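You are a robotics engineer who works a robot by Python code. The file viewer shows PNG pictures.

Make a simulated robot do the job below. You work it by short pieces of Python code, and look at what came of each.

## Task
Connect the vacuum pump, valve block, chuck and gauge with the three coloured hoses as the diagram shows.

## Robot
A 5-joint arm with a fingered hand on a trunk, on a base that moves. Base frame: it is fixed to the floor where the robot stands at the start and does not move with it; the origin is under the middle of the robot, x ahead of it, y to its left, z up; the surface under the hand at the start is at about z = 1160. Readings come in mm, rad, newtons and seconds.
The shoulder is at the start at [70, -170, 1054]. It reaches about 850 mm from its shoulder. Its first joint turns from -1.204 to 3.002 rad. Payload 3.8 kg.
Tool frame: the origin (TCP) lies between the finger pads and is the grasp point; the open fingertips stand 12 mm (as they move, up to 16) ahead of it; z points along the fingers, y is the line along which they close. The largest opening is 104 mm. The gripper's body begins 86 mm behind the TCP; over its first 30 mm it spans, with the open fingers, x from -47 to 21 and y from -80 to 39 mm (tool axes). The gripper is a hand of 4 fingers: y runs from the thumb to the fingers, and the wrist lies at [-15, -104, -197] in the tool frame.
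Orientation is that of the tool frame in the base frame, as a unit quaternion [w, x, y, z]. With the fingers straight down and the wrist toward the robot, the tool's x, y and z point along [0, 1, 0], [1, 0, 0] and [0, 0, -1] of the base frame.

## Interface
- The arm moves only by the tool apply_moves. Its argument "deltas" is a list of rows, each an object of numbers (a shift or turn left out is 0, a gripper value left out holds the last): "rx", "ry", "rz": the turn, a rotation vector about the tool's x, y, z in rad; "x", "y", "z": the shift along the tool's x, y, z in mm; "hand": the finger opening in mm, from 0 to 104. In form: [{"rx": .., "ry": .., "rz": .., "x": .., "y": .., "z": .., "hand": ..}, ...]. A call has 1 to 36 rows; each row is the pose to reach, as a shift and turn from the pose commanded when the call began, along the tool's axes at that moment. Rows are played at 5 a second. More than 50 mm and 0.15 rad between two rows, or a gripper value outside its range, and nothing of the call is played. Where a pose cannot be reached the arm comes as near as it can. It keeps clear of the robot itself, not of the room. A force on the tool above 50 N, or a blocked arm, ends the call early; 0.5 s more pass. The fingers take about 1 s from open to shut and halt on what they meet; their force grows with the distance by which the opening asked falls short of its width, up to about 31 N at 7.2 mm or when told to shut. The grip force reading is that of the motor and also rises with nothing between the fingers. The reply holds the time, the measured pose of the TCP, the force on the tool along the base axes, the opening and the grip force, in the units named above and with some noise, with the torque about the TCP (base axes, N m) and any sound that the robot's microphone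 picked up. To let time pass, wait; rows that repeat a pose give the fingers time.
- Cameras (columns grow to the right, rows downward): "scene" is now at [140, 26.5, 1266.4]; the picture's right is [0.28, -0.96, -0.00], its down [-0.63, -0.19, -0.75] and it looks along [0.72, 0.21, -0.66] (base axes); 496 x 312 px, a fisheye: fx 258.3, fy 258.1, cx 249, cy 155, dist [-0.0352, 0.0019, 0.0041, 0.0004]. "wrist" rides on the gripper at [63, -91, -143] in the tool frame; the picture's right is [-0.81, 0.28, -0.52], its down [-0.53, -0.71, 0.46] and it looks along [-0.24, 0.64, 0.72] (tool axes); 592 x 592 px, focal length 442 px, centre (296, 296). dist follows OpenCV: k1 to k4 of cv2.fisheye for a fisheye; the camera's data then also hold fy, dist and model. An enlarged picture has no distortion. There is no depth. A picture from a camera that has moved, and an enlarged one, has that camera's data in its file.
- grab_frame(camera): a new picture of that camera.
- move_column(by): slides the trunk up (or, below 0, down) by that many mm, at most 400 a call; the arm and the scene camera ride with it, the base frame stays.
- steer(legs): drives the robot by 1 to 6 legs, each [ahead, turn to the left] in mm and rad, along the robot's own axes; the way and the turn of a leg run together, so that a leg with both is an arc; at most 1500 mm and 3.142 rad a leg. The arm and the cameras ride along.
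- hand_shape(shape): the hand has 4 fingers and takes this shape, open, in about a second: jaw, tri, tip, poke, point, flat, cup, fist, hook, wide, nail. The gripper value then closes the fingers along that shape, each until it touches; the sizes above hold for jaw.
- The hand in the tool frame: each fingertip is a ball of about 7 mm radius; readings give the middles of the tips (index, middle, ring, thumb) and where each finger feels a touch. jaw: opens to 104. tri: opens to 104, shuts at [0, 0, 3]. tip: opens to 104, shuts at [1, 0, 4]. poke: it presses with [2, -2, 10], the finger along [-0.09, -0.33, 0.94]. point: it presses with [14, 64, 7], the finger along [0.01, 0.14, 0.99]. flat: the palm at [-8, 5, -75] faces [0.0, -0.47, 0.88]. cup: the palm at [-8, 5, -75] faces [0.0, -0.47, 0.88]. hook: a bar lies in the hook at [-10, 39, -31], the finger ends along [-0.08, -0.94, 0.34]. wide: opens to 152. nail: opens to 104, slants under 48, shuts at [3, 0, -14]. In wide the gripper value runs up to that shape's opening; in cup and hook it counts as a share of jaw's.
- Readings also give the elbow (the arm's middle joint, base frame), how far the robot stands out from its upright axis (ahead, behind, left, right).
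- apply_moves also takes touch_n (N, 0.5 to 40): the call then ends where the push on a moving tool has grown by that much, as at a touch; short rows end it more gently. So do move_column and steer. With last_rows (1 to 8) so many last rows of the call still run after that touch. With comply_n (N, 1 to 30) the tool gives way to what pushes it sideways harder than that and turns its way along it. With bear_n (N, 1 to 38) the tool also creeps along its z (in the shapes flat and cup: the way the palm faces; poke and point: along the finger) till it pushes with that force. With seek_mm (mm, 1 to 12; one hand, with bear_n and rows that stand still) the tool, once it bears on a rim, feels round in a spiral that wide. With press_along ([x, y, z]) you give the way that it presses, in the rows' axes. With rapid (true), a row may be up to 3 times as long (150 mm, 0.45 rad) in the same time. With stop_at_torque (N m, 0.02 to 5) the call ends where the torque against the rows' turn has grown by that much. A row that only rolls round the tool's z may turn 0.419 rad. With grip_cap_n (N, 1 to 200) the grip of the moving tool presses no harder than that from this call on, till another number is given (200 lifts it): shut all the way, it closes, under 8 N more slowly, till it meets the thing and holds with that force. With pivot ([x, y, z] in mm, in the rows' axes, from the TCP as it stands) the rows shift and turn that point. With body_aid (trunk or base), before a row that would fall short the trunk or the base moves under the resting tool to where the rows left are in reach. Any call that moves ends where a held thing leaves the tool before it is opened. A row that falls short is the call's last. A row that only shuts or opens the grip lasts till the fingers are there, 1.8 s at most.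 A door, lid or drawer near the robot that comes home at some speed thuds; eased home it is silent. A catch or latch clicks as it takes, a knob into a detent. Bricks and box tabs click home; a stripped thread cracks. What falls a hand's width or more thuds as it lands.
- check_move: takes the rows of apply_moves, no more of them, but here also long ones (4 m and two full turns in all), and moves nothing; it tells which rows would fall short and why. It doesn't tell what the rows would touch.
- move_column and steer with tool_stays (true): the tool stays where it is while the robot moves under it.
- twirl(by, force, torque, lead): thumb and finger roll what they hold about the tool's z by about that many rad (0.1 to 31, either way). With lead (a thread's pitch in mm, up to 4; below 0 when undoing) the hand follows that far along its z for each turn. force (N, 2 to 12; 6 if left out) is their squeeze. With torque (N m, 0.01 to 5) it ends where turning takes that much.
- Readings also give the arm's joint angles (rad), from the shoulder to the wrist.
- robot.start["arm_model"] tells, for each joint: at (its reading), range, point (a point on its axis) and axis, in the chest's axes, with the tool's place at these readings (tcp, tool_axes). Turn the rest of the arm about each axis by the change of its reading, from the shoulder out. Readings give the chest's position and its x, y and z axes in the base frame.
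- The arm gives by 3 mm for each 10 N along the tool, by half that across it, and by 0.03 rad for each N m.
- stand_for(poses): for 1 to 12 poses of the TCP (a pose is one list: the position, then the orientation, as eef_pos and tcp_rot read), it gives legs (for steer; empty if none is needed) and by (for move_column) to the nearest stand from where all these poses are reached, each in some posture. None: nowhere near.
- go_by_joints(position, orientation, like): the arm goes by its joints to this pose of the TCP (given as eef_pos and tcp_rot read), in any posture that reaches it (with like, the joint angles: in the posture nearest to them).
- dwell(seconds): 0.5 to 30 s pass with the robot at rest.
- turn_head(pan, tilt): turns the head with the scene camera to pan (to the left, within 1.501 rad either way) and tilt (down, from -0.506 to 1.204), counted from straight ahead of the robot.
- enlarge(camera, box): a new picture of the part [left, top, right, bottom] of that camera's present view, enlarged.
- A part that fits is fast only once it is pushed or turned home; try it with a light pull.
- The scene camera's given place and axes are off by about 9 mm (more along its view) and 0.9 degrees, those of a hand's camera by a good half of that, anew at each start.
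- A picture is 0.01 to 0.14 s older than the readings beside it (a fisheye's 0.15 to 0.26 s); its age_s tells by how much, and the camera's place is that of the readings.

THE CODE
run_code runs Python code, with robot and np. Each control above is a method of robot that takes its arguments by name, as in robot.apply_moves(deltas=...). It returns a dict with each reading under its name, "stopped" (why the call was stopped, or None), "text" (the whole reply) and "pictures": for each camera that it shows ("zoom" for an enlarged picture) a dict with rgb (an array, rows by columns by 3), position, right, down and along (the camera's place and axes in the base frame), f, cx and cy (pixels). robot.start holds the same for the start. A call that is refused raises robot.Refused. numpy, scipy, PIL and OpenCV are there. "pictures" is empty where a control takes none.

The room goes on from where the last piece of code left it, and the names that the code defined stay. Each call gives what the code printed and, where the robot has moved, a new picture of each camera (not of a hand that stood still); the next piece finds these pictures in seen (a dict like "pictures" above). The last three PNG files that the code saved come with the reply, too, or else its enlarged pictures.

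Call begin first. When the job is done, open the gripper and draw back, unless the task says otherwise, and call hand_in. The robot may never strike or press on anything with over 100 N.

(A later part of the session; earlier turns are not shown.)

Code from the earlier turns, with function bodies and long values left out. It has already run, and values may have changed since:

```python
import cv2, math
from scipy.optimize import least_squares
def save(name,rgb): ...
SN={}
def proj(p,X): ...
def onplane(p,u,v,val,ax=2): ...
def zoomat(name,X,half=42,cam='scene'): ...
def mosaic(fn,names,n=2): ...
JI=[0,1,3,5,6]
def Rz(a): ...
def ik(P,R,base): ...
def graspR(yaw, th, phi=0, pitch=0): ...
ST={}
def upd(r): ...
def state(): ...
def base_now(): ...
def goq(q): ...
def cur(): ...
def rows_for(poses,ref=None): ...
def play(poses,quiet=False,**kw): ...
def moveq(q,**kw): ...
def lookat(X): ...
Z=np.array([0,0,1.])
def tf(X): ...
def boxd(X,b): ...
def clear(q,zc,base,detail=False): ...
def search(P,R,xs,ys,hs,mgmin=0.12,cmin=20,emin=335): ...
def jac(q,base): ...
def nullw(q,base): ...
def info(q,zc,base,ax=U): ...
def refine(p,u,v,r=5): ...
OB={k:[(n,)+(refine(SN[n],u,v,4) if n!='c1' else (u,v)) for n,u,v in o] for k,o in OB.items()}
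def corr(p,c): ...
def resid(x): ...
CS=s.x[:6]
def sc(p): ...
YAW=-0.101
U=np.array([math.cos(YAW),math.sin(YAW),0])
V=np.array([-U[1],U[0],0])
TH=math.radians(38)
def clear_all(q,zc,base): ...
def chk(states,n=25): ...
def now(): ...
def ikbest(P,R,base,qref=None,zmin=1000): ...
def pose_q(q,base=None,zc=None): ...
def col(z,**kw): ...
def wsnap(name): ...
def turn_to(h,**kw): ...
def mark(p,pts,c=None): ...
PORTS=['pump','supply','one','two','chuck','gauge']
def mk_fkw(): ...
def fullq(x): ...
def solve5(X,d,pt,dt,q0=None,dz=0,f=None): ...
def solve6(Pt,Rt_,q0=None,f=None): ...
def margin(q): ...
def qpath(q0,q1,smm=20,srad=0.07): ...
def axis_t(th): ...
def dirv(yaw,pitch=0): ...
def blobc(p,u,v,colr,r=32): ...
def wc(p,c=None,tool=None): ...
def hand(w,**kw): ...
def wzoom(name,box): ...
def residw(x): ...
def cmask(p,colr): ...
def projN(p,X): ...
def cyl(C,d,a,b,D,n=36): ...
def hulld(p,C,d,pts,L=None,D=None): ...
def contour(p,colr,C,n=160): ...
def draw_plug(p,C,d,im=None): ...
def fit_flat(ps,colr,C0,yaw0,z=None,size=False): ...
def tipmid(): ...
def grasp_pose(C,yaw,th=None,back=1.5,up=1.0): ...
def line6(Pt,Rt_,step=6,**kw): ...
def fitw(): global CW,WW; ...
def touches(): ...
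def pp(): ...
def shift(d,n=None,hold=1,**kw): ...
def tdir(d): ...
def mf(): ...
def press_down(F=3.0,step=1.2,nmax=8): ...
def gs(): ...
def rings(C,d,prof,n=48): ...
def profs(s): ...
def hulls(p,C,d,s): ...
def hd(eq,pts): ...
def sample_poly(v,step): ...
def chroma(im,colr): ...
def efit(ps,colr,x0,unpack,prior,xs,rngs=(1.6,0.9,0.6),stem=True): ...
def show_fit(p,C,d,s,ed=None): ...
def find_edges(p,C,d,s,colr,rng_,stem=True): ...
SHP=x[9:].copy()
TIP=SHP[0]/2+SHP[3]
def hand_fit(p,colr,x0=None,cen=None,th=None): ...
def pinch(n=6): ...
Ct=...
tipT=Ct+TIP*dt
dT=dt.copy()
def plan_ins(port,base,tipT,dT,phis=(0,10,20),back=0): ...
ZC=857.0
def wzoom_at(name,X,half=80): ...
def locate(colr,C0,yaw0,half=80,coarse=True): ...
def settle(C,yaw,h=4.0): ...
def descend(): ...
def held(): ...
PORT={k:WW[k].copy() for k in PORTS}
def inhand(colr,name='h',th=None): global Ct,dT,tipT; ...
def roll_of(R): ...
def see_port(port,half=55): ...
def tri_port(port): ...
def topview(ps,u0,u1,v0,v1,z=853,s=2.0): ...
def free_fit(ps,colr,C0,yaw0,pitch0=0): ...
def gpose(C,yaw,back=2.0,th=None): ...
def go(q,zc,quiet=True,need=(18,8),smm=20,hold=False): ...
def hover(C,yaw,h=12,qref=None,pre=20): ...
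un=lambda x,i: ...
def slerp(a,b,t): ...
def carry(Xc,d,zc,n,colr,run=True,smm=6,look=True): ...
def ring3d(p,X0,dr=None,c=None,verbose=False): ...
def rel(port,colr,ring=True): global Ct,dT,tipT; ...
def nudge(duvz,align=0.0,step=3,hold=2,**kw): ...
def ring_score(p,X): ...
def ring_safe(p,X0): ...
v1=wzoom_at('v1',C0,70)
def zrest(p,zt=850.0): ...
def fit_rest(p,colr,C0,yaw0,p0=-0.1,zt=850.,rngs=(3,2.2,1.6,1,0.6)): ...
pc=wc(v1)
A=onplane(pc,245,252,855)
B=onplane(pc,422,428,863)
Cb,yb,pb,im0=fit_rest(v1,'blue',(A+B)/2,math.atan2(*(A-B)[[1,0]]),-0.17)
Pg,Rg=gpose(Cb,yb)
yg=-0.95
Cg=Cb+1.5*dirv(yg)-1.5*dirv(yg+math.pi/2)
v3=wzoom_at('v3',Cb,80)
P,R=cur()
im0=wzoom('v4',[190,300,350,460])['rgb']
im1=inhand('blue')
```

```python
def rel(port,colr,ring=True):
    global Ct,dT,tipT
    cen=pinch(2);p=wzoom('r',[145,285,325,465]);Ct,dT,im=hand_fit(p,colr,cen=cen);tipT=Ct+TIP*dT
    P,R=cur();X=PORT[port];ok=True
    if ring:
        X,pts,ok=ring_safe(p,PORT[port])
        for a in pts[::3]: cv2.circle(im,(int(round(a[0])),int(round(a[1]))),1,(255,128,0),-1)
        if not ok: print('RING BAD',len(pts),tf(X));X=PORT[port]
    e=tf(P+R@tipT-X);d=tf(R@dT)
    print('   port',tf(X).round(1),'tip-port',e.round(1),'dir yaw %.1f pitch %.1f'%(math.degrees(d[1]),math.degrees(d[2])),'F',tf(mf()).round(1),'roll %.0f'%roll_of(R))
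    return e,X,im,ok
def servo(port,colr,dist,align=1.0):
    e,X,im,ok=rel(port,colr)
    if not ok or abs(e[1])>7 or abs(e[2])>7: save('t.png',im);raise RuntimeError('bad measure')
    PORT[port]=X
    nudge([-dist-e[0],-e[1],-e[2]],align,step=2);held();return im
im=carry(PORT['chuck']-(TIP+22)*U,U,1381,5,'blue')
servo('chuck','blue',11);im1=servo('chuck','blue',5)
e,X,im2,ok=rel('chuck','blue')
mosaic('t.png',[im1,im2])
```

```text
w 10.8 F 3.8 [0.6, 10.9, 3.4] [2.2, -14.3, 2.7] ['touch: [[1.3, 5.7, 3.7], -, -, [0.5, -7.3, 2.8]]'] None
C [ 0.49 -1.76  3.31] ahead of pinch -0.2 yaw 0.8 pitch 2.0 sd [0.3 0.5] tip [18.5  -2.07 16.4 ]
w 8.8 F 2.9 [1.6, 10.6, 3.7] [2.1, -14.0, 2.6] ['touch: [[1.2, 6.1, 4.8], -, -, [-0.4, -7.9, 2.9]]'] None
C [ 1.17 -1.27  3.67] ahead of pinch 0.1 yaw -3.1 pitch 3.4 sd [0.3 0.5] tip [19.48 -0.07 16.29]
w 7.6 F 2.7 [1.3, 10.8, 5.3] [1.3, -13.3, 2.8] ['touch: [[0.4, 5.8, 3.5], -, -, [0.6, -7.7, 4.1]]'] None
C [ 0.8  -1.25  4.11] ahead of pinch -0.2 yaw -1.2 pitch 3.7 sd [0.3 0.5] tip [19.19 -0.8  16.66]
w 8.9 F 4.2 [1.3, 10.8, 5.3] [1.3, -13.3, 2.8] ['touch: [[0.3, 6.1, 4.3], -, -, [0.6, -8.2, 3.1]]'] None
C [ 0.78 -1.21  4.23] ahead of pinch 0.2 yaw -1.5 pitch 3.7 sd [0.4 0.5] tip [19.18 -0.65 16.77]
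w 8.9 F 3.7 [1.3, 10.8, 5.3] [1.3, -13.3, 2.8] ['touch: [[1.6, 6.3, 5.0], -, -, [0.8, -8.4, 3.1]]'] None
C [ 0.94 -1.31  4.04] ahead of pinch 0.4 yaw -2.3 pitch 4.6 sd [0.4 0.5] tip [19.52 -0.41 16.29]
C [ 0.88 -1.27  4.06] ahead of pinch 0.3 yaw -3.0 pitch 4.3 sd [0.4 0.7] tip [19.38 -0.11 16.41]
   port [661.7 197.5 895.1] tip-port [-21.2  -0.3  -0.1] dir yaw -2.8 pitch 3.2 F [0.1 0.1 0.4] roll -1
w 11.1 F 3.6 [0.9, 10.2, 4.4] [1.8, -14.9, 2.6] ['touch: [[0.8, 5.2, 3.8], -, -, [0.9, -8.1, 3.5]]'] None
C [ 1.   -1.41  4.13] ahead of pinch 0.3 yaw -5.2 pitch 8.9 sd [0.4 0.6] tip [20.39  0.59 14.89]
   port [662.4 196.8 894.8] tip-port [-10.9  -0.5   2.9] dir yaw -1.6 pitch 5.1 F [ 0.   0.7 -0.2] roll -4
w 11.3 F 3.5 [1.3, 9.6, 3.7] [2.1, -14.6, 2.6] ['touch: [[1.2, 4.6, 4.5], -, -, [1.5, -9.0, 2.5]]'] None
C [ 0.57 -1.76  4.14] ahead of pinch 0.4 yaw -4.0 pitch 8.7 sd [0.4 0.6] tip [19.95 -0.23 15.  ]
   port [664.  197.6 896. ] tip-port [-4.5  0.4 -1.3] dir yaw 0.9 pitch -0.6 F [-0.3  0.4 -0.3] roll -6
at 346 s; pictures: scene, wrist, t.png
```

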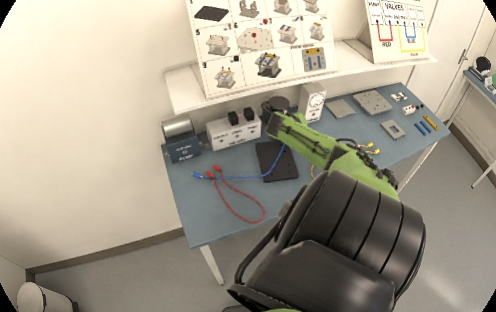

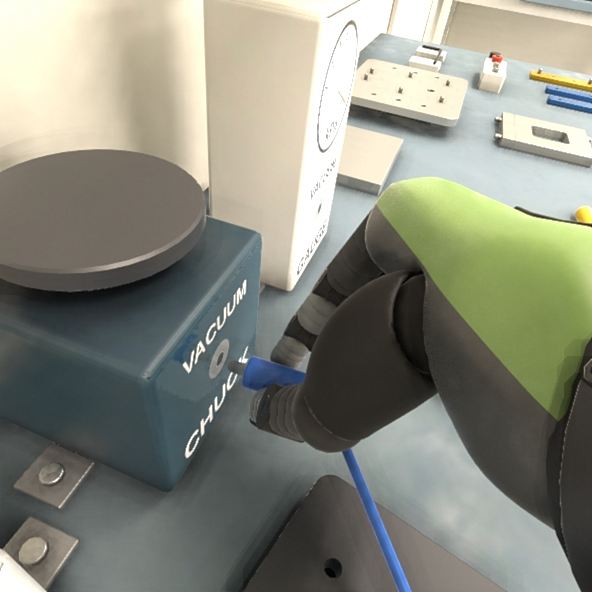

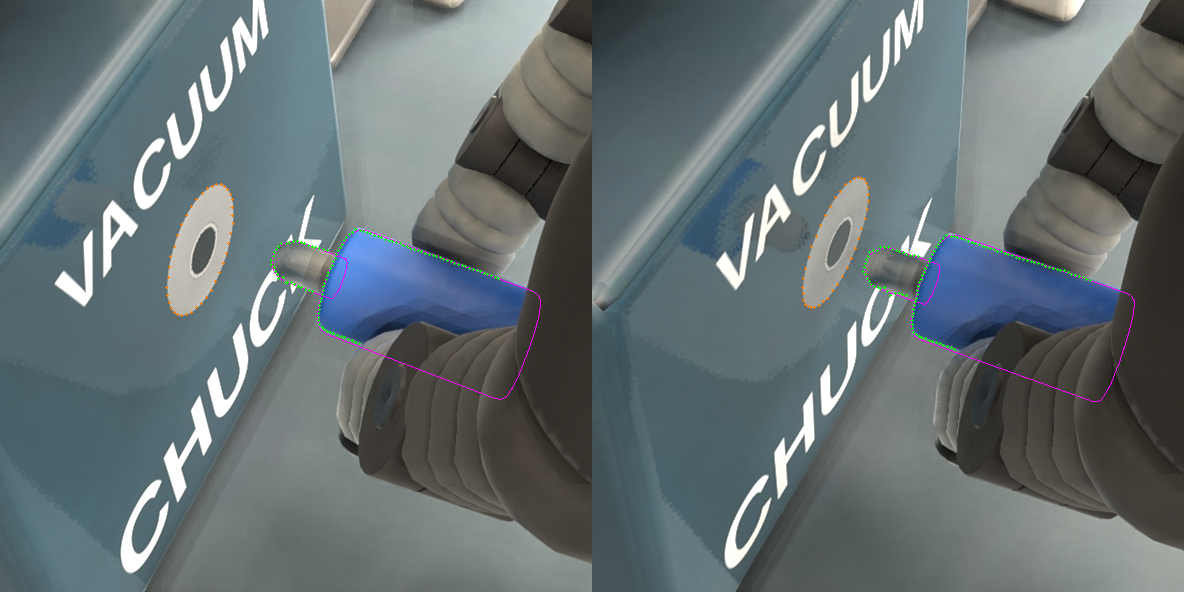

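```python
nudge([3.5,-0.3,1.1],0,step=1.5);held()
e,X,im1,ok=rel('chuck','blue')
if ok and np.hypot(e[1],e[2])<2.5:
    nudge([3,-e[1]*0.7,-e[2]*0.7],0,step=1.0);held();print(tf(mf()))
e,X,im2,ok=rel('chuck','blue')
mosaic('t.png',[im1,SN['r']['rgb']])
```

```text
w 9.8 F 3.5 [1.7, 10.9, 3.7] [1.1, -14.4, 3.8] ['touch: [[0.7, 6.0, 4.1], -, -, [1.1, -8.5, 2.2]]'] None
C [ 0.52 -1.25  4.11] ahead of pinch -0.0 yaw -7.2 pitch 7.4 sd [0.4 0.6] tip [19.56  1.5  15.34]
   port [662.3 197.6 895.2] tip-port [-1.4 -1.  -0.6] dir yaw -2.5 pitch -1.8 F [-0.1  0.6  0. ] roll -6
w 10.4 F 3.6 [1.7, 10.9, 3.7] [1.1, -14.4, 3.8] ['touch: [[1.3, 5.9, 4.2], -, -, [1.0, -8.0, 3.3]]'] None
[ 0.167  0.037 -0.36 ]
C [ 0.79 -1.6   3.62] ahead of pinch -0.1 yaw -5.4 pitch 8.5 sd [0.4 0.6] tip [20.09  0.48 14.53]
   port [662.3 198.  894.6] tip-port [0.8 0.4 1.2] dir yaw -0.5 pitch -0.9 F [-0.3 -0.3 -0.3] roll -6
at 352 s; pictures: scene, wrist, t.png
```

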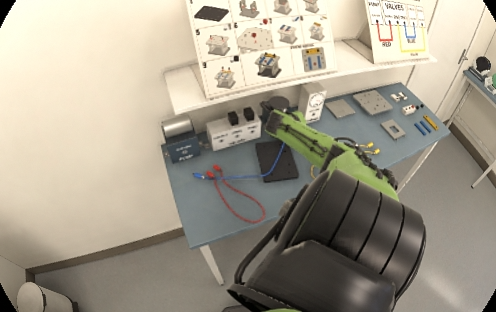

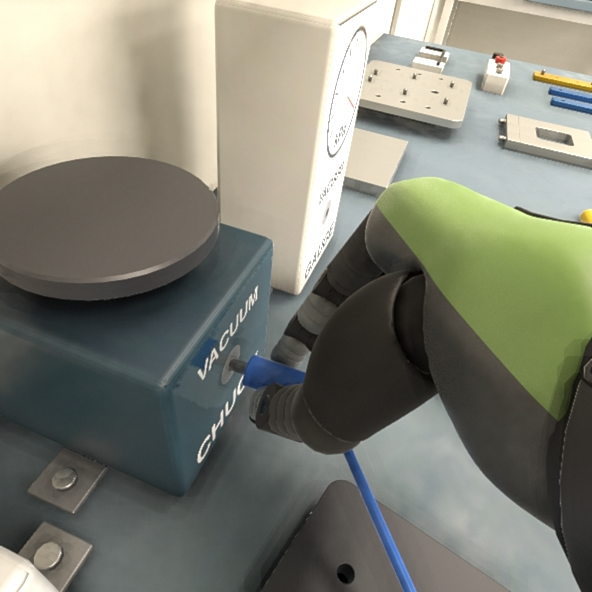

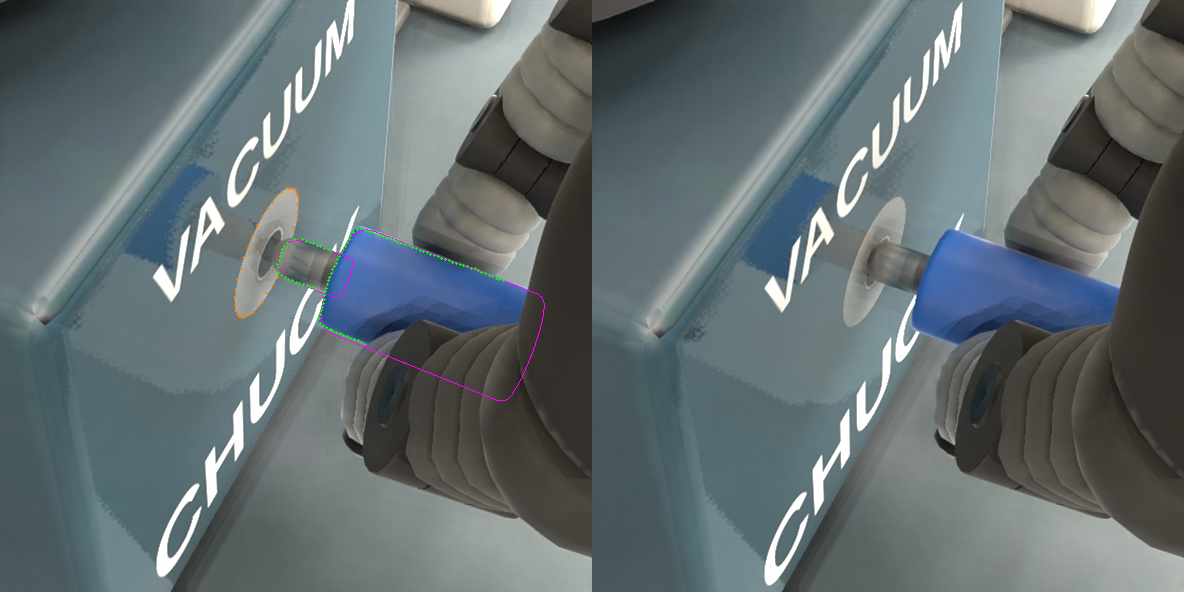

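```python
def sounds(): return [l for l in ST['text'].split('\n') if 'sound' in l or 'heard' in l or 'click' in l]
PORT['chuck']=X
ims=[]
for i in range(2):
    r=nudge([2,0,-0.3],0,step=1.0);print('F',tf(mf()),sounds());held()
    e,X,im,ok=rel('chuck','blue');ims.append(SN['r']['rgb'])
    if tf(mf())[0]<-2.5: break
mosaic('t.png',ims)
```

```text
F [-2.411 -0.214 -0.47 ] []
w 9.0 F 7.8 [0.8, 10.3, 3.9] [1.2, -11.7, 3.8] ['touch: [[1.2, 6.2, 4.1], -, -, [0.4, -7.8, 3.0]]'] None
C [-0.06 -1.27  3.  ] ahead of pinch -1.2 yaw -7.1 pitch 0.3 sd [0.5 0.8] tip [17.42  1.48 16.52]
   port [662.3 198.7 894.7] tip-port [ 1.2 -1.4 -1.9] dir yaw -3.1 pitch -8.5 F [-2.1 -0.1 -0.1] roll -6
F [-4.417 -0.156  0.1  ] []
w 8.0 F 7.1 [0.8, 10.3, 3.9] [1.2, -11.7, 3.8] ['touch: [[0.7, 5.4, 3.8], -, -, [0.0, -7.7, 2.6]]'] None
C [-0.62 -1.07  3.46] ahead of pinch -1.1 yaw -7.0 pitch 0.6 sd [0.3 0.5] tip [16.93  1.63 16.9 ]
   port [662.1 197.2 895.3] tip-port [ 2.2 -2.  -2.8] dir yaw -2.9 pitch -8.4 F [-4.2 -0.5 -0.1] roll -6
at 357 s; pictures: scene, wrist, t.png
```

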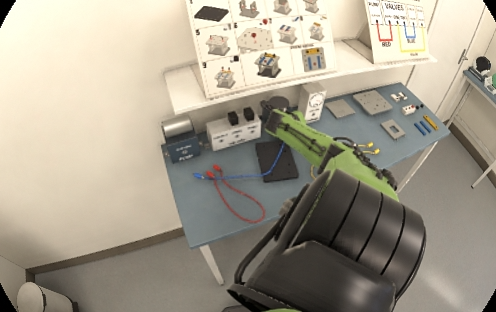

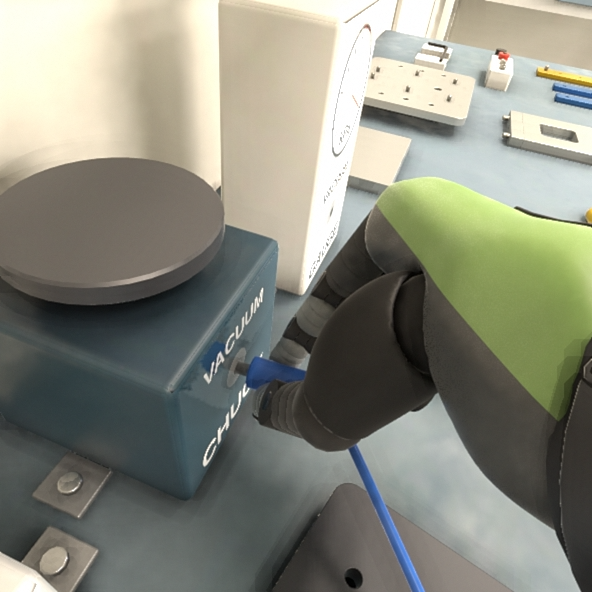

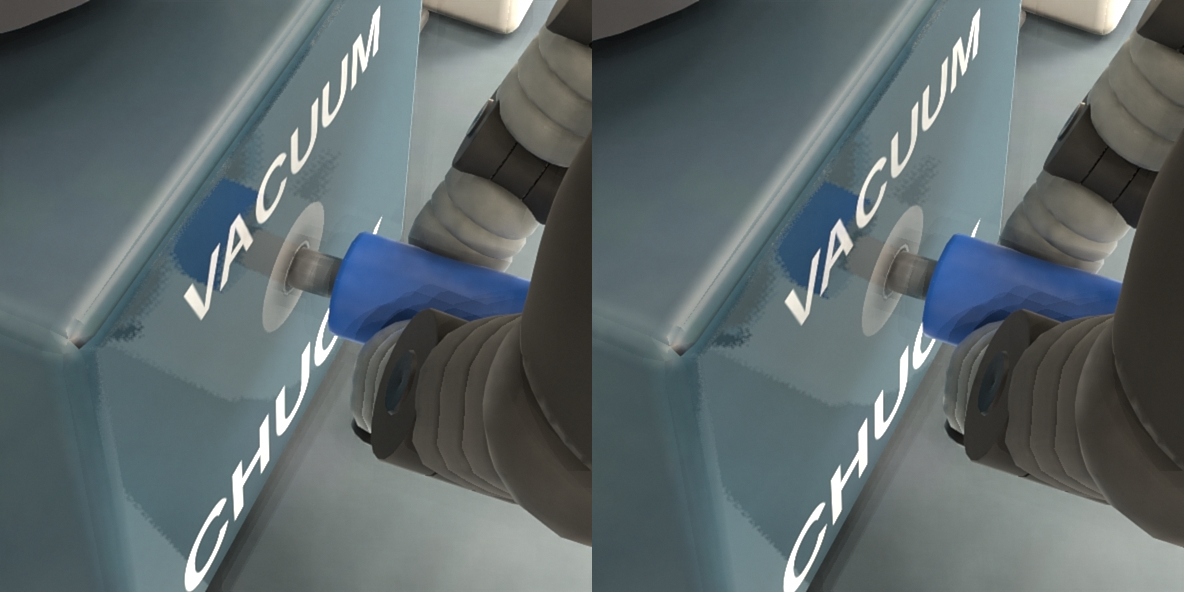

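```python
_efit=efit
STEMFIT=[True]
def efit(*a,**k):
    k.setdefault('stem',STEMFIT[0]);return _efit(*a,**k)
STEMFIT[0]=False
e,X,im,ok=rel('chuck','blue')
p=wzoom('r4',[205,320,305,420])
mosaic('t.png',[im,p['rgb']])
```

```text
C [-0.23 -1.3   3.44] ahead of pinch -0.6 yaw -4.8 pitch 4.1 sd [1.  1.7] tip [18.19  0.55 15.82]
   port [662.2 197.1 895. ] tip-port [ 2.5 -0.4 -1.1] dir yaw -0.4 pitch -5.2 F [-4.5  0.1 -0.1] roll -6
at 358 s; pictures: scene, wrist, t.png
```

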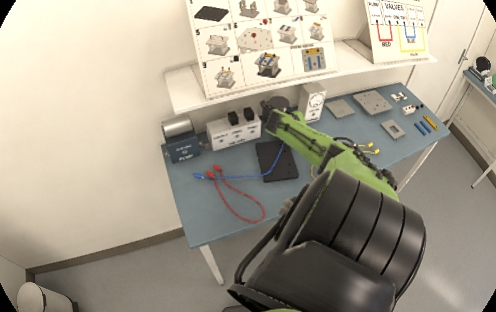

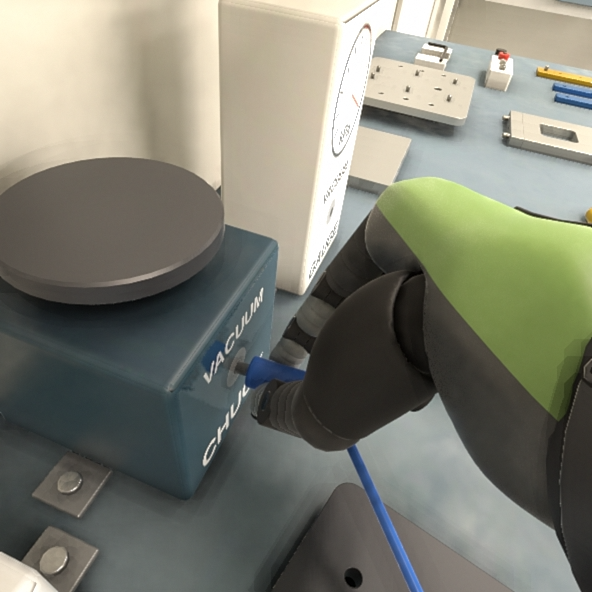

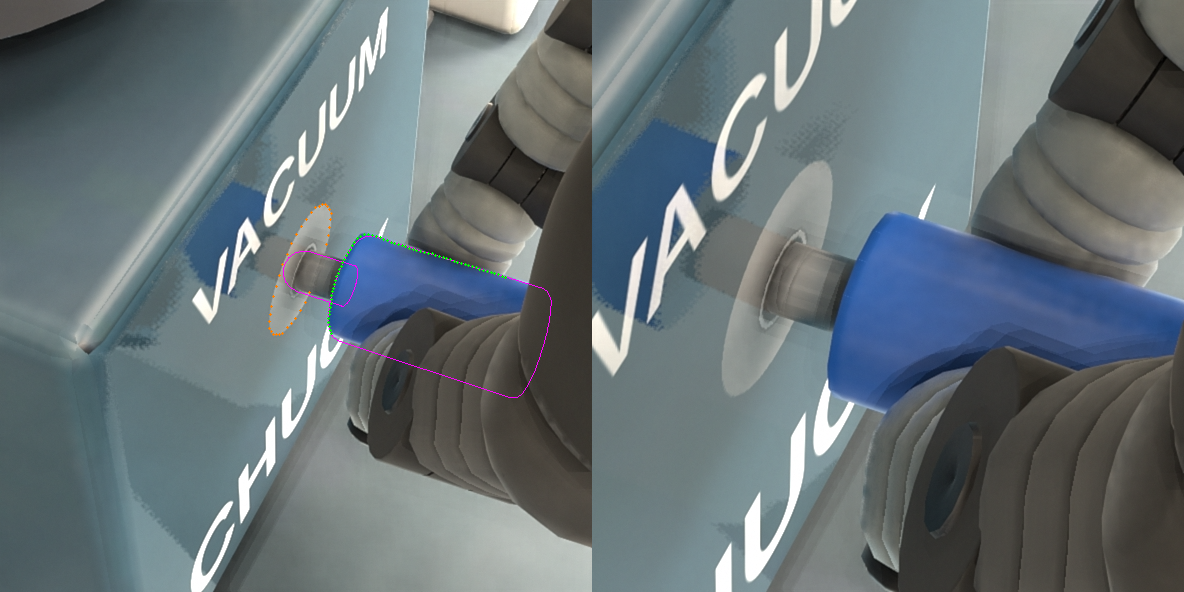

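```python
r=upd(robot.apply_moves(deltas=[{'hand':0}]*2,grip_cap_n=14));gs()
ims=[]
for i in range(3):
    r=nudge([1.6,0,-0.15],0,step=0.8);print('F',tf(mf()),sounds(),tf(cur()[0]));held()
    e,X,im,ok=rel('chuck','blue');ims.append(SN['r']['rgb'])
    if tf(mf())[0]<-11 or e[0]>8.5: break
mosaic('t.png',ims[-2:])
```

```text
w 6.3 F 13.8 [0.5, 8.7, 3.9] [0.3, -10.9, 3.5] ['touch: [[1.5, 7.2, 4.2], -, -, [0.7, -7.7, 3.0]]'] None
F [-5.29 -1.26  0.75] [] [643.66  194.591 900.8  ]
w 6.3 F 13.8 [2.2, 8.5, 3.4] [1.2, -12.1, 2.9] ['touch: [[2.9, 6.4, 5.0], -, -, [0.3, -8.3, 3.5]]'] None
C [-0.7  -3.09  2.05] ahead of pinch -3.4 yaw -11.1 pitch 2.3 sd [1.1 2. ] tip [17.07  1.19 14.78]
   port [662.2 196.8 894.6] tip-port [ 3.5  0.3 -0.2] dir yaw -6.8 pitch -6.2 F [-4.4  2.1  0.8] roll -6
F [-4.998  2.509  0.41 ] [] [643.726 196.909 899.3  ]
w 7.2 F 13.7 [2.5, 9.1, 3.8] [3.6, -11.8, 2.6] ['touch: [[1.8, 6.0, 3.7], -, -, [3.3, -8.4, 2.8]]'] None
C [-1.09 -2.84  1.84] ahead of pinch -4.2 yaw -10.6 pitch 1.8 sd [1.2 2.1] tip [16.57  1.25 14.78]
   port [662.3 196.7 894.5] tip-port [ 3.4  0.2 -0.3] dir yaw -6.4 pitch -6.8 F [-5.1  2.1  1. ] roll -6
F [-6.5    1.261  1.26 ] [] [644.493 196.284 899.5  ]
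w 7.1 F 14.3 [2.5, 9.1, 3.8] [2.3, -11.7, 3.1] ['touch: [[1.6, 5.8, 4.1], -, -, [1.7, -7.9, 2.6]]'] None
C [-1.73 -2.38  2.18] ahead of pinch -4.0 yaw -6.7 pitch 7.4 sd [1.4 2.5] tip [17.32  0.2  13.42]
   port [662.3 196.6 895.3] tip-port [3.9 1.  0.7] dir yaw -2.1 pitch -1.4 F [-7.2  1.2  1. ] roll -5
at 365 s; pictures: scene, wrist, t.png
```

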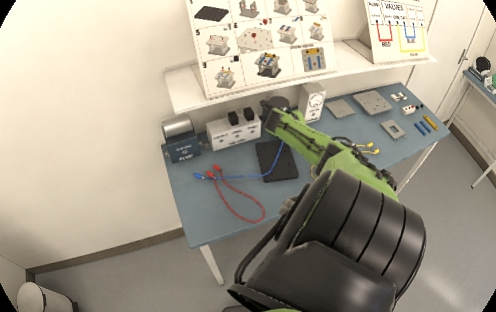

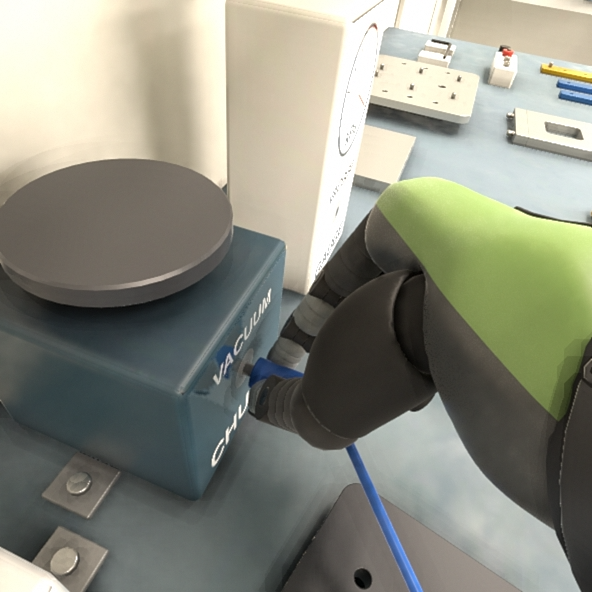

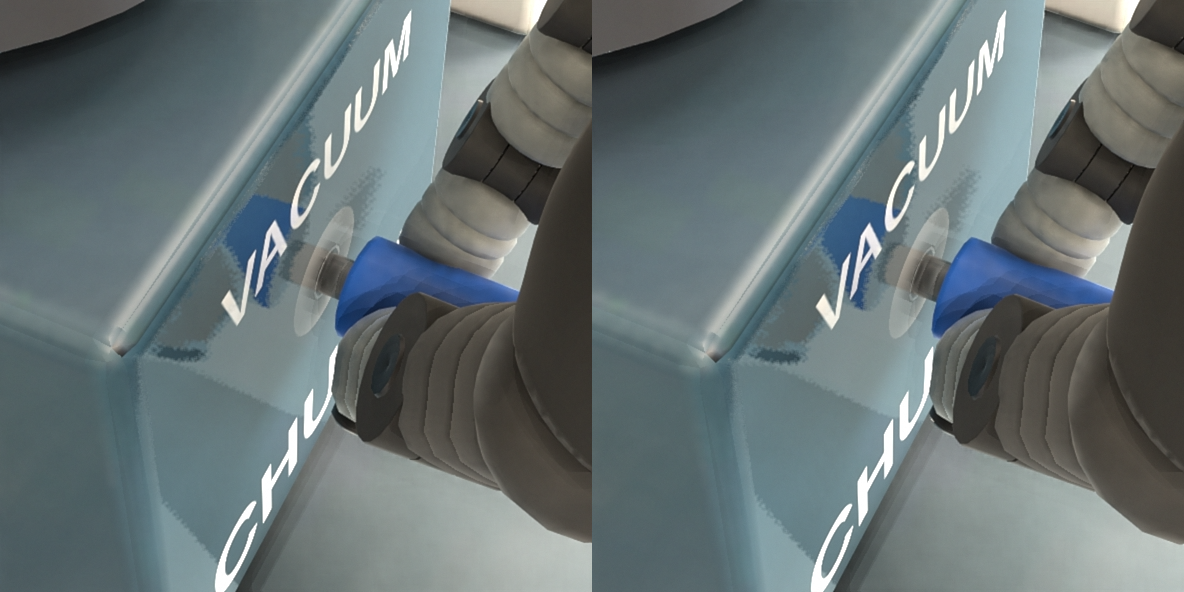

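```python
ims=[]
for i in range(3):
    r=nudge([1.6,0.2,0],0,step=0.8);print('F',tf(mf()),sounds(),tf(cur()[0]));held()
    e,X,im,ok=rel('chuck','blue',ring=False);ims.append(wzoom('r4',[215,315,315,415])['rgb'])
    if tf(mf())[0]<-13 or e[0]>8.5: break
mosaic('t.png',ims[-2:])
```

```text
F [-8.517  1.62   1.28 ] [] [644.922 196.025 899.2  ]
w 7.1 F 14.2 [2.5, 9.1, 3.8] [1.1, -11.4, 2.1] ['touch: [[1.1, 5.8, 3.1], -, -, [2.6, -8.5, 3.3]]'] None
C [-1.9  -2.6   1.68] ahead of pinch -4.1 yaw -6.2 pitch 8.6 sd [1.5 2.5] tip [17.41 -0.24 12.53]
   port [662.3 198.  894.6] tip-port [ 3.8 -0.1  1.9] dir yaw -1.4 pitch -0.5 F [-7.8  0.8  1.7] roll -5
F [-10.164  -0.075   2.1  ] [] [646.185 196.455 898.3  ]
w 7.1 F 14.0 [2.5, 9.1, 3.8] [1.1, -11.4, 2.1] ['touch: [[1.7, 5.2, 3.8], -, -, [1.1, -8.3, 2.5]]'] None
C [-2.45 -2.36  1.64] ahead of pinch -4.1 yaw -5.7 pitch 9.0 sd [1.7 2.9] tip [16.95 -0.19 12.37]
   port [662.3 198.  894.6] tip-port [4.6 0.2 0.8] dir yaw -0.9 pitch -0.2 F [-10.9   0.2   1.7] roll -5
F [-9.022 -0.241  2.25 ] ['heard: snap'] [649.318 197.275 898.3  ]
w 7.3 F 14.0 [2.5, 9.1, 3.8] [2.4, -11.2, 1.5] ['touch: [[2.4, 5.8, 5.6], -, -, [2.9, -7.1, 3.0]]'] None
C [ 5.67  2.32 12.29] ahead of pinch 10.0 yaw -24.0 pitch -22.8 sd [3.1 4.4] tip [15.14 10.67 30.63]
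   port [662.3 198.  894.6] tip-port [ 15.8 -10.7 -15.2] dir yaw -20.3 pitch -28.1 F [-8.8 -0.4  1.8] roll -5
at 372 s; pictures: scene, wrist, t.png
```

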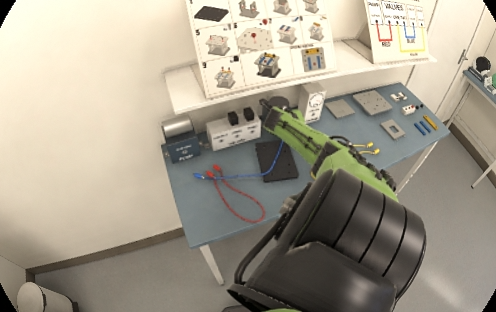

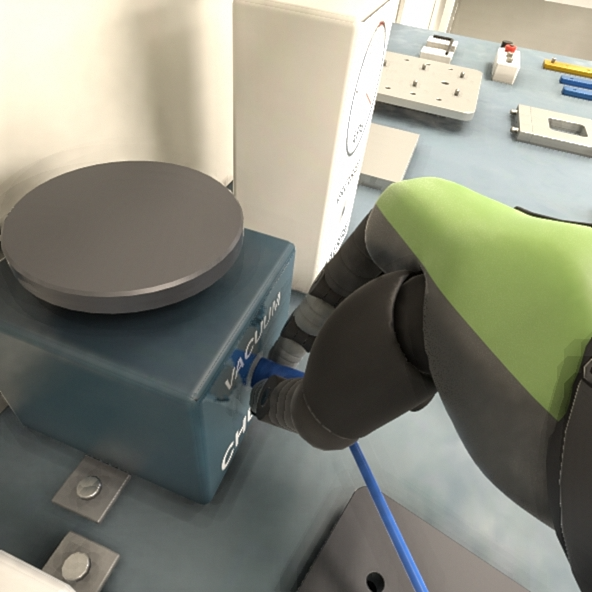

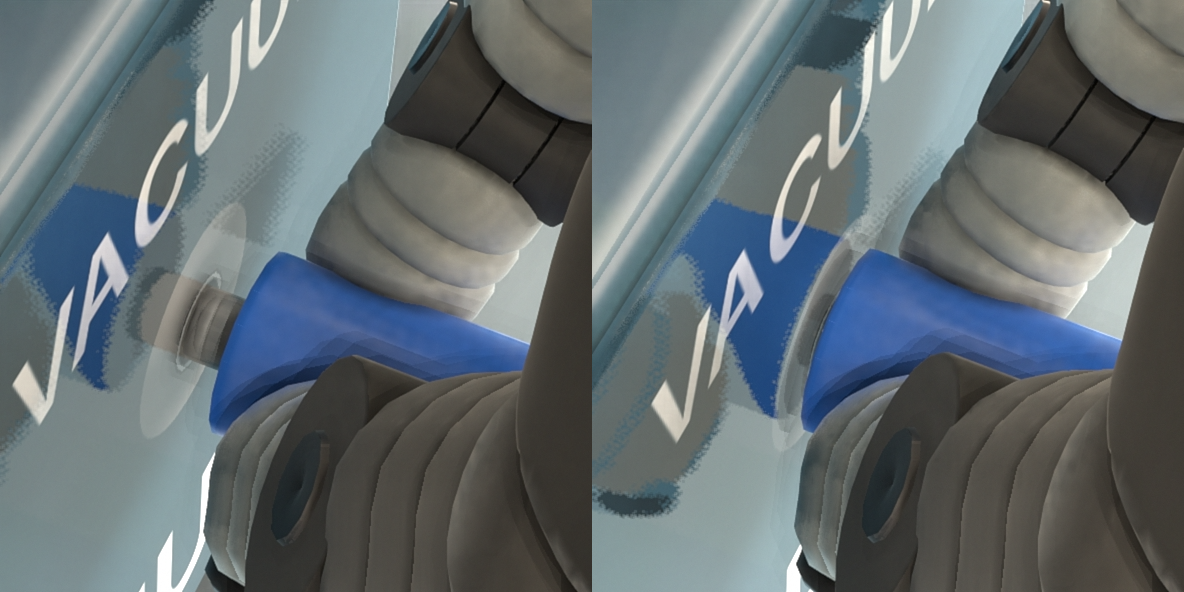

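```python
def setplug_from_port(port,depth=9):
    global tipT,dT,Ct
    P,R=cur();dT=R.T@U;tipT=R.T@(PORT[port]+depth*U-P);Ct=tipT-TIP*dT
setplug_from_port('chuck')
r=nudge([1.5,0,0],0,step=0.8);print('F',tf(mf()),sounds(),tf(cur()[0]));gs()
im0=wzoom('r4',[215,315,315,415])['rgb']
for i in range(7):
    r=nudge([-2.0,0,0],0,step=1.0);print('F',tf(mf()),sounds(),tf(cur()[0]))
    if tf(mf())[0]>2.0: break
gs();im1=wzoom('r4',[215,315,315,415])['rgb'];mosaic('t.png',[im0,im1])
```

```text
F [-9.149 -0.274  2.23 ] [] [650.92  197.337 898.8  ]
w 7.3 F 14.2 [2.5, 9.1, 3.8] [2.4, -11.2, 1.5] ['touch: [[1.8, 6.2, 4.8], -, -, [2.1, -6.7, 2.8]]'] None
F [-6.192 -0.587  1.55 ] [] [650.502 197.496 898.7  ]
F [-2.639 -1.031  0.64 ] [] [650.472 197.794 899.   ]
F [ 1.878 -0.182  0.54 ] [] [648.741 197.016 898.7  ]
F [ 5.933 -0.625  0.18 ] [] [648.303 197.373 899.4  ]
w 6.5 F 14.0 [1.3, 9.2, 4.2] [4.1, -11.0, 3.4] ['touch: [[1.0, 5.7, 4.8], -, -, [4.1, -7.4, 3.2]]'] None
at 377 s; pictures: scene, wrist, t.png
```

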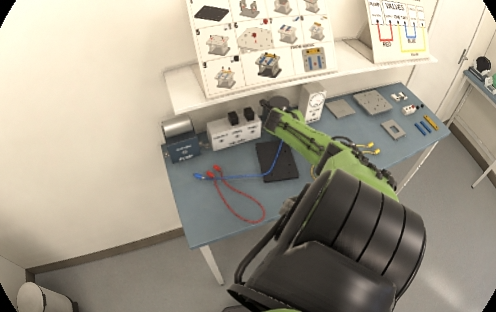

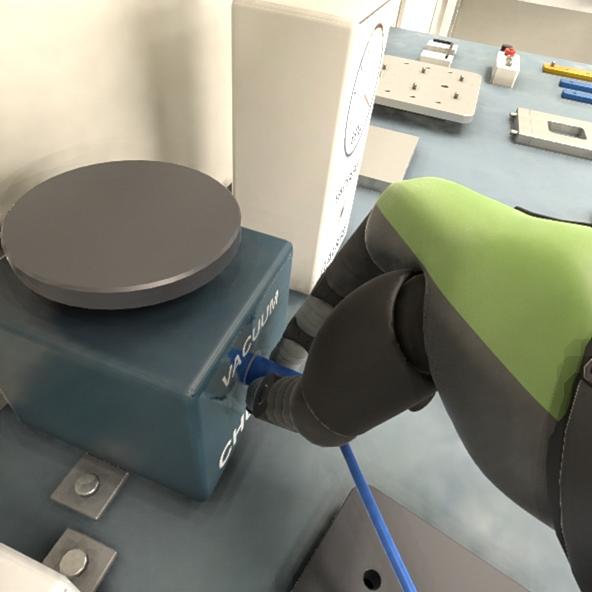

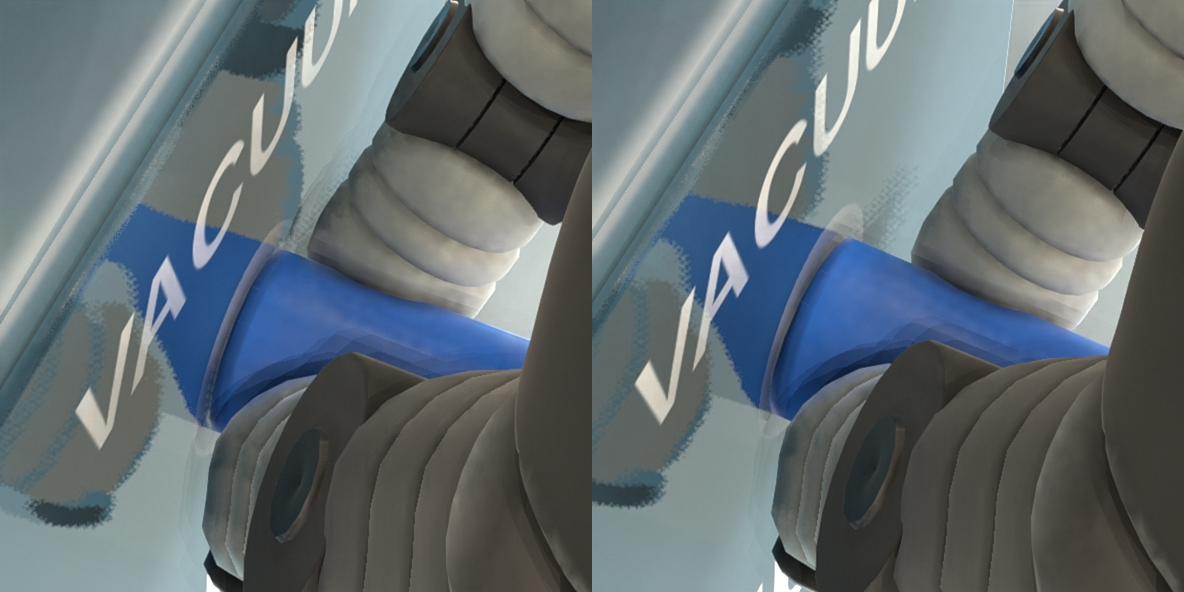

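```python
r=nudge([6,0,0],0,step=1.0);print('F',tf(mf()),sounds())
r=nudge([-3,0,0],0,step=1.0);print('F',tf(mf()),sounds())
hand(26,grip_cap_n=6);gs();print(tf(mf()))
nudge([-8,0,6],0,step=2);print(tf(mf()),touches())
upd(robot.move_column(by=25,touch_n=4));print(ST['stopped'])
nudge([-35,0,0],0,step=5);state();print(tf(cur()[0]))
p=wzoom_at('done1',PORT['chuck']-15*U,70)
```

```text
F [-4.34  -2.299  3.46 ] []
F [-0.273 -2.762  2.76 ] []
w 27.1 F 0.0 [-0.2, 21.0, 3.8] [-0.9, -22.3, 2.6] [] None
[-0.116 -0.836  0.75 ]
[ 0.49  -0.171 -0.1  ] []
None
[605.288 197.336 929.3  ]
at 387 s; pictures: scene, wrist, 596_zoom.png
```

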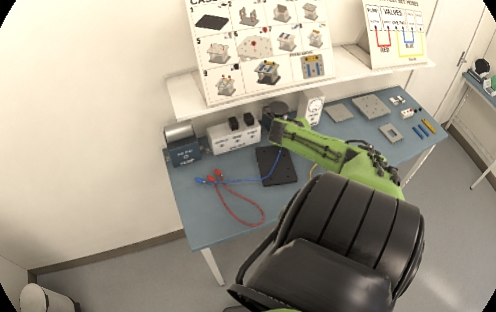

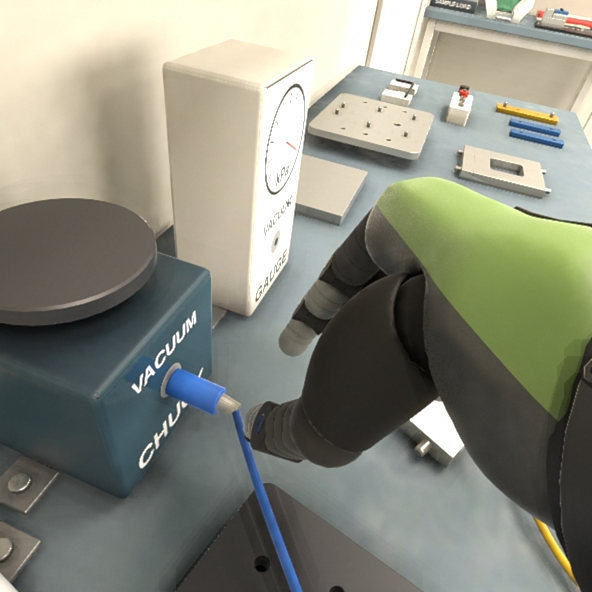

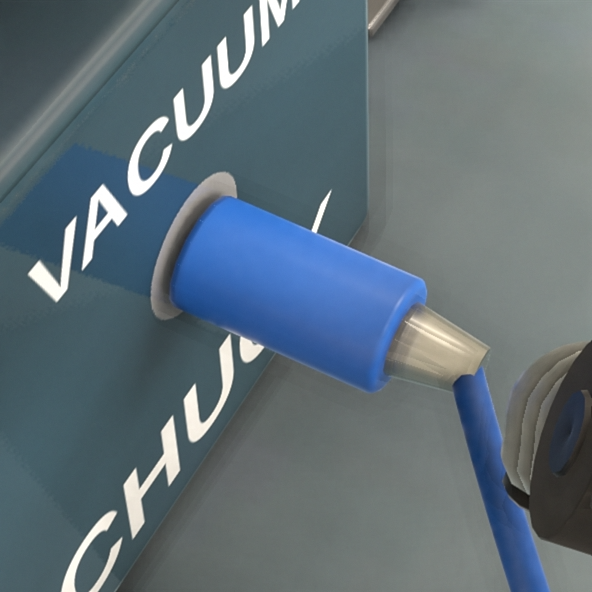

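```python
for k,v in {'pump':583.0,'supply':447.0,'one':387.0,'two':327.0,'chuck':197.2,'gauge':59.0}.items(): PORT[k]=662.0*U+v*V+894.8*Z
keys=[k for k in OB if k in PORTS]
def resid(x):
    out=[]
    for k in keys:
        for n,u,v in OB[k]: out+=list(proj(corr(SN[n],x),PORT[k])-[u,v])
    return np.r_[out,x[:3]/0.012,x[3:6]/8]
s=least_squares(resid,CS,x_scale=[.001]*3+[1]*3);CS=s.x;print(CS,np.sqrt(np.mean(s.fun**2)))
lookat([620,450,860]);p=zoomat('z2',[600,440,860],55)
mosaic('t.png',topview([sc('z2')],400,700,250,660,z=857,s=2.4),1)
```

```text
[ 0.005 -0.003 -0.009  1.502  4.11   8.286] 1.1754371415380316
at 388 s; pictures: scene, wrist, t.png
```

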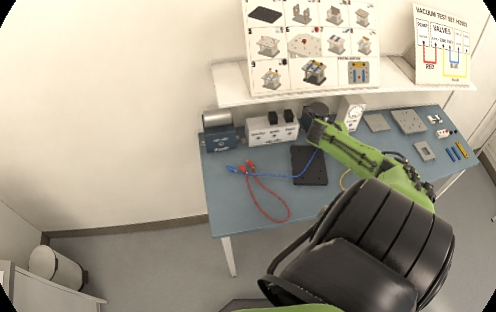

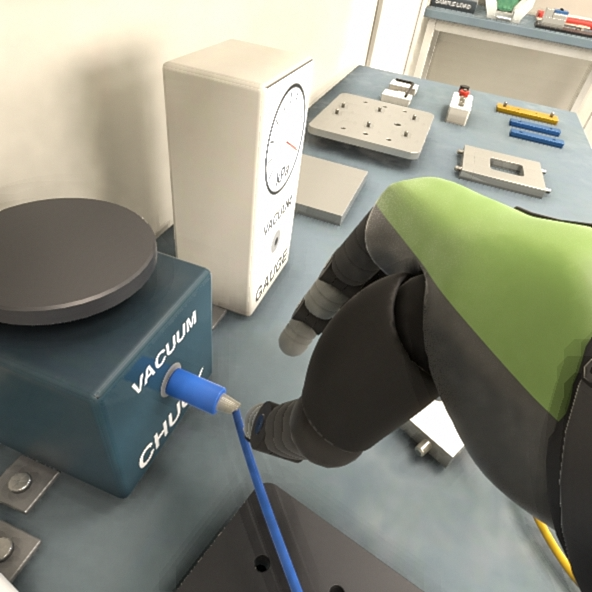

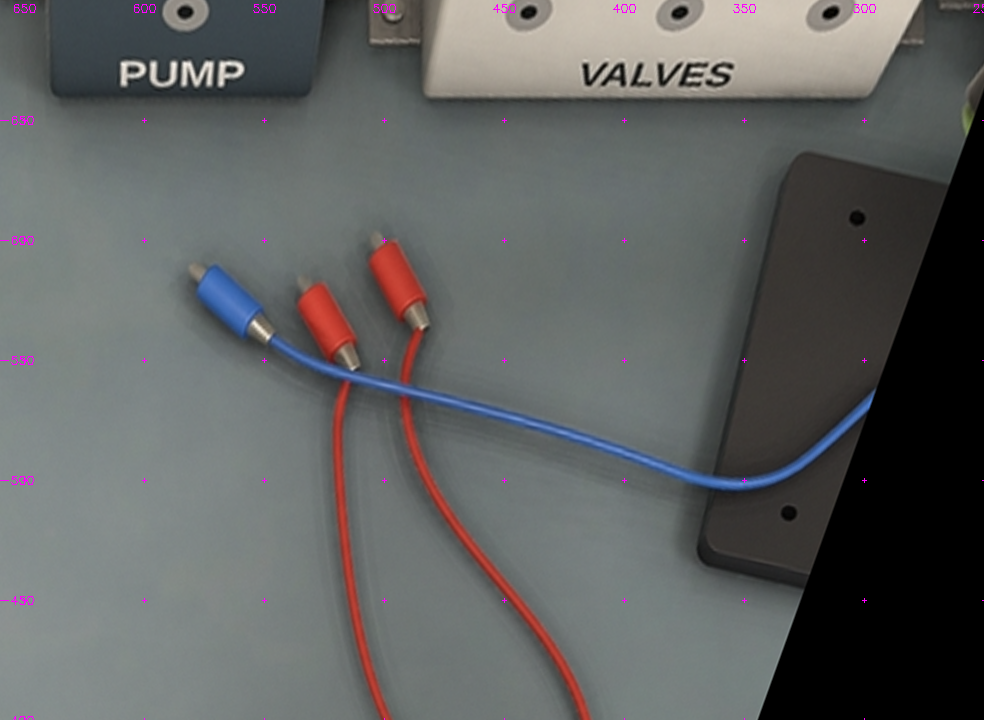

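```python
THW=TH
def UV(u,v,z=ZC): return u*U+v*V+z*Z
def heads(P,R,hs=np.arange(-0.6,1.5,0.1),b=None,zmin=1000):
    b=base_now() if b is None else b
    for h in hs:
        bb=np.array([b[0],b[1],h])
        for q,z,m in ik(P,R,bb):
            if z>zmin and m>0.05: print('  h %.2f'%h,q[JI].round(2),round(z),round(m,2),clear_all(q,z,bb))
C1=UV(575,565);y1=0.737
heads(*gpose(C1,y1))
print('two');heads(PORT['two']-14*U,graspR(YAW,TH-0.08))
```

```text
h 0.30 [ 0.4   0.38  2.16 -1.75  1.37] 1075 0.26 (-9, -2, 'table', 'table')
  h 0.40 [ 0.09  0.53  2.08 -1.43  1.62] 1176 0.43 (41, -2, 'table', 'table')
  h 0.50 [-0.09  0.69  2.04 -1.3   1.87] 1218 0.48 (41, -2, 'table', 'table')
  h 0.60 [-0.27  0.86  2.02 -1.22  2.14] 1240 0.49 (41, -2, 'table', 'table')
  h 0.70 [-0.5   1.09  2.02 -1.17  2.5 ] 1249 0.49 (41, -2, 'table', 'table')
two
  h 0.40 [ 0.27  0.84  1.62 -1.71  2.12] 1196 0.3 (46, -1, 'valve', 'valve')
  h 0.50 [ 0.06  0.84  1.43 -1.45  2.34] 1306 0.56 (46, -1, 'valve', 'valve')
  h 0.60 [-0.06  0.84  1.25 -1.26  2.49] 1372 0.51 (46, -1, 'valve', 'valve')
  h 0.70 [-0.12  0.83  1.05 -1.1   2.6 ] 1422 0.4 (46, -1, 'valve', 'valve')
  h 0.80 [-0.14  0.81  0.84 -0.94  2.69] 1460 0.31 (46, -1, 'valve', 'valve')
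at 388 s; pictures: none, as the robot has not moved
```

```python
def look_pose(C,yaw,up=55,back=35,left=25):
    Pg,Rg=gpose(C,yaw);P=Pg+[0,0,up]-back*dirv(yaw)+left*dirv(yaw+math.pi/2)
    s=ikbest(P,Rg,base_now());q,dz,e=solve6(P,Rg,s[0]);return q,ST['chest position'][2]+dz
STEMFIT[0]=True
hand(23)
q,zc=look_pose(C1,y1);print(q,zc)
go(q,zc,quiet=False,need=(18,30))
state();v1=wzoom_at('v1',C1,70);pc=wc(v1)
C1,y1,e=fit_flat([pc],'blue',C1,y1,z=ZC)
C1,y1,p1,im0=fit_rest(v1,'blue',C1,y1,-0.02,rngs=(2,1.4,1,.6));save('t.png',im0)
```

```text
[-0.194  0.746  0.     2.215  0.    -1.386  1.945] 1253.9342866092209
[(21, 'shelf', 1, np.float64(1.0)), (34, 'table', 4, np.float64(1.0))] 8
{'stopped': None, 'time_s': 398.0, 'eef_pos': [584.5, 494.5, 914.5], 'tcp_rot': [-0.118, 0.882, 0.338, 0.306], 'ft_force': [0.0, 0.5, 1.1], 'moment': [0.01, 0.0, 0.04], 'gripper_width': 22.6, 'grip_force': 0.1, 'joint angles': [-0.192, 0.747, 0.0, 2.213, 0.0, -1.388, 1.95], 'robot x, y, heading': [-3.0, 605.6, 0.487], 'chest position': [-1.1, 604.0, 1252.7]}
plug [628.5 503.5 857. ] [574.5 564.3 857. ] yaw 0.732 pitch -0.0 rel tips [ 35.3 -24.8 -54. ] [107, 26]
at 398 s; pictures: scene, wrist, t.png
```

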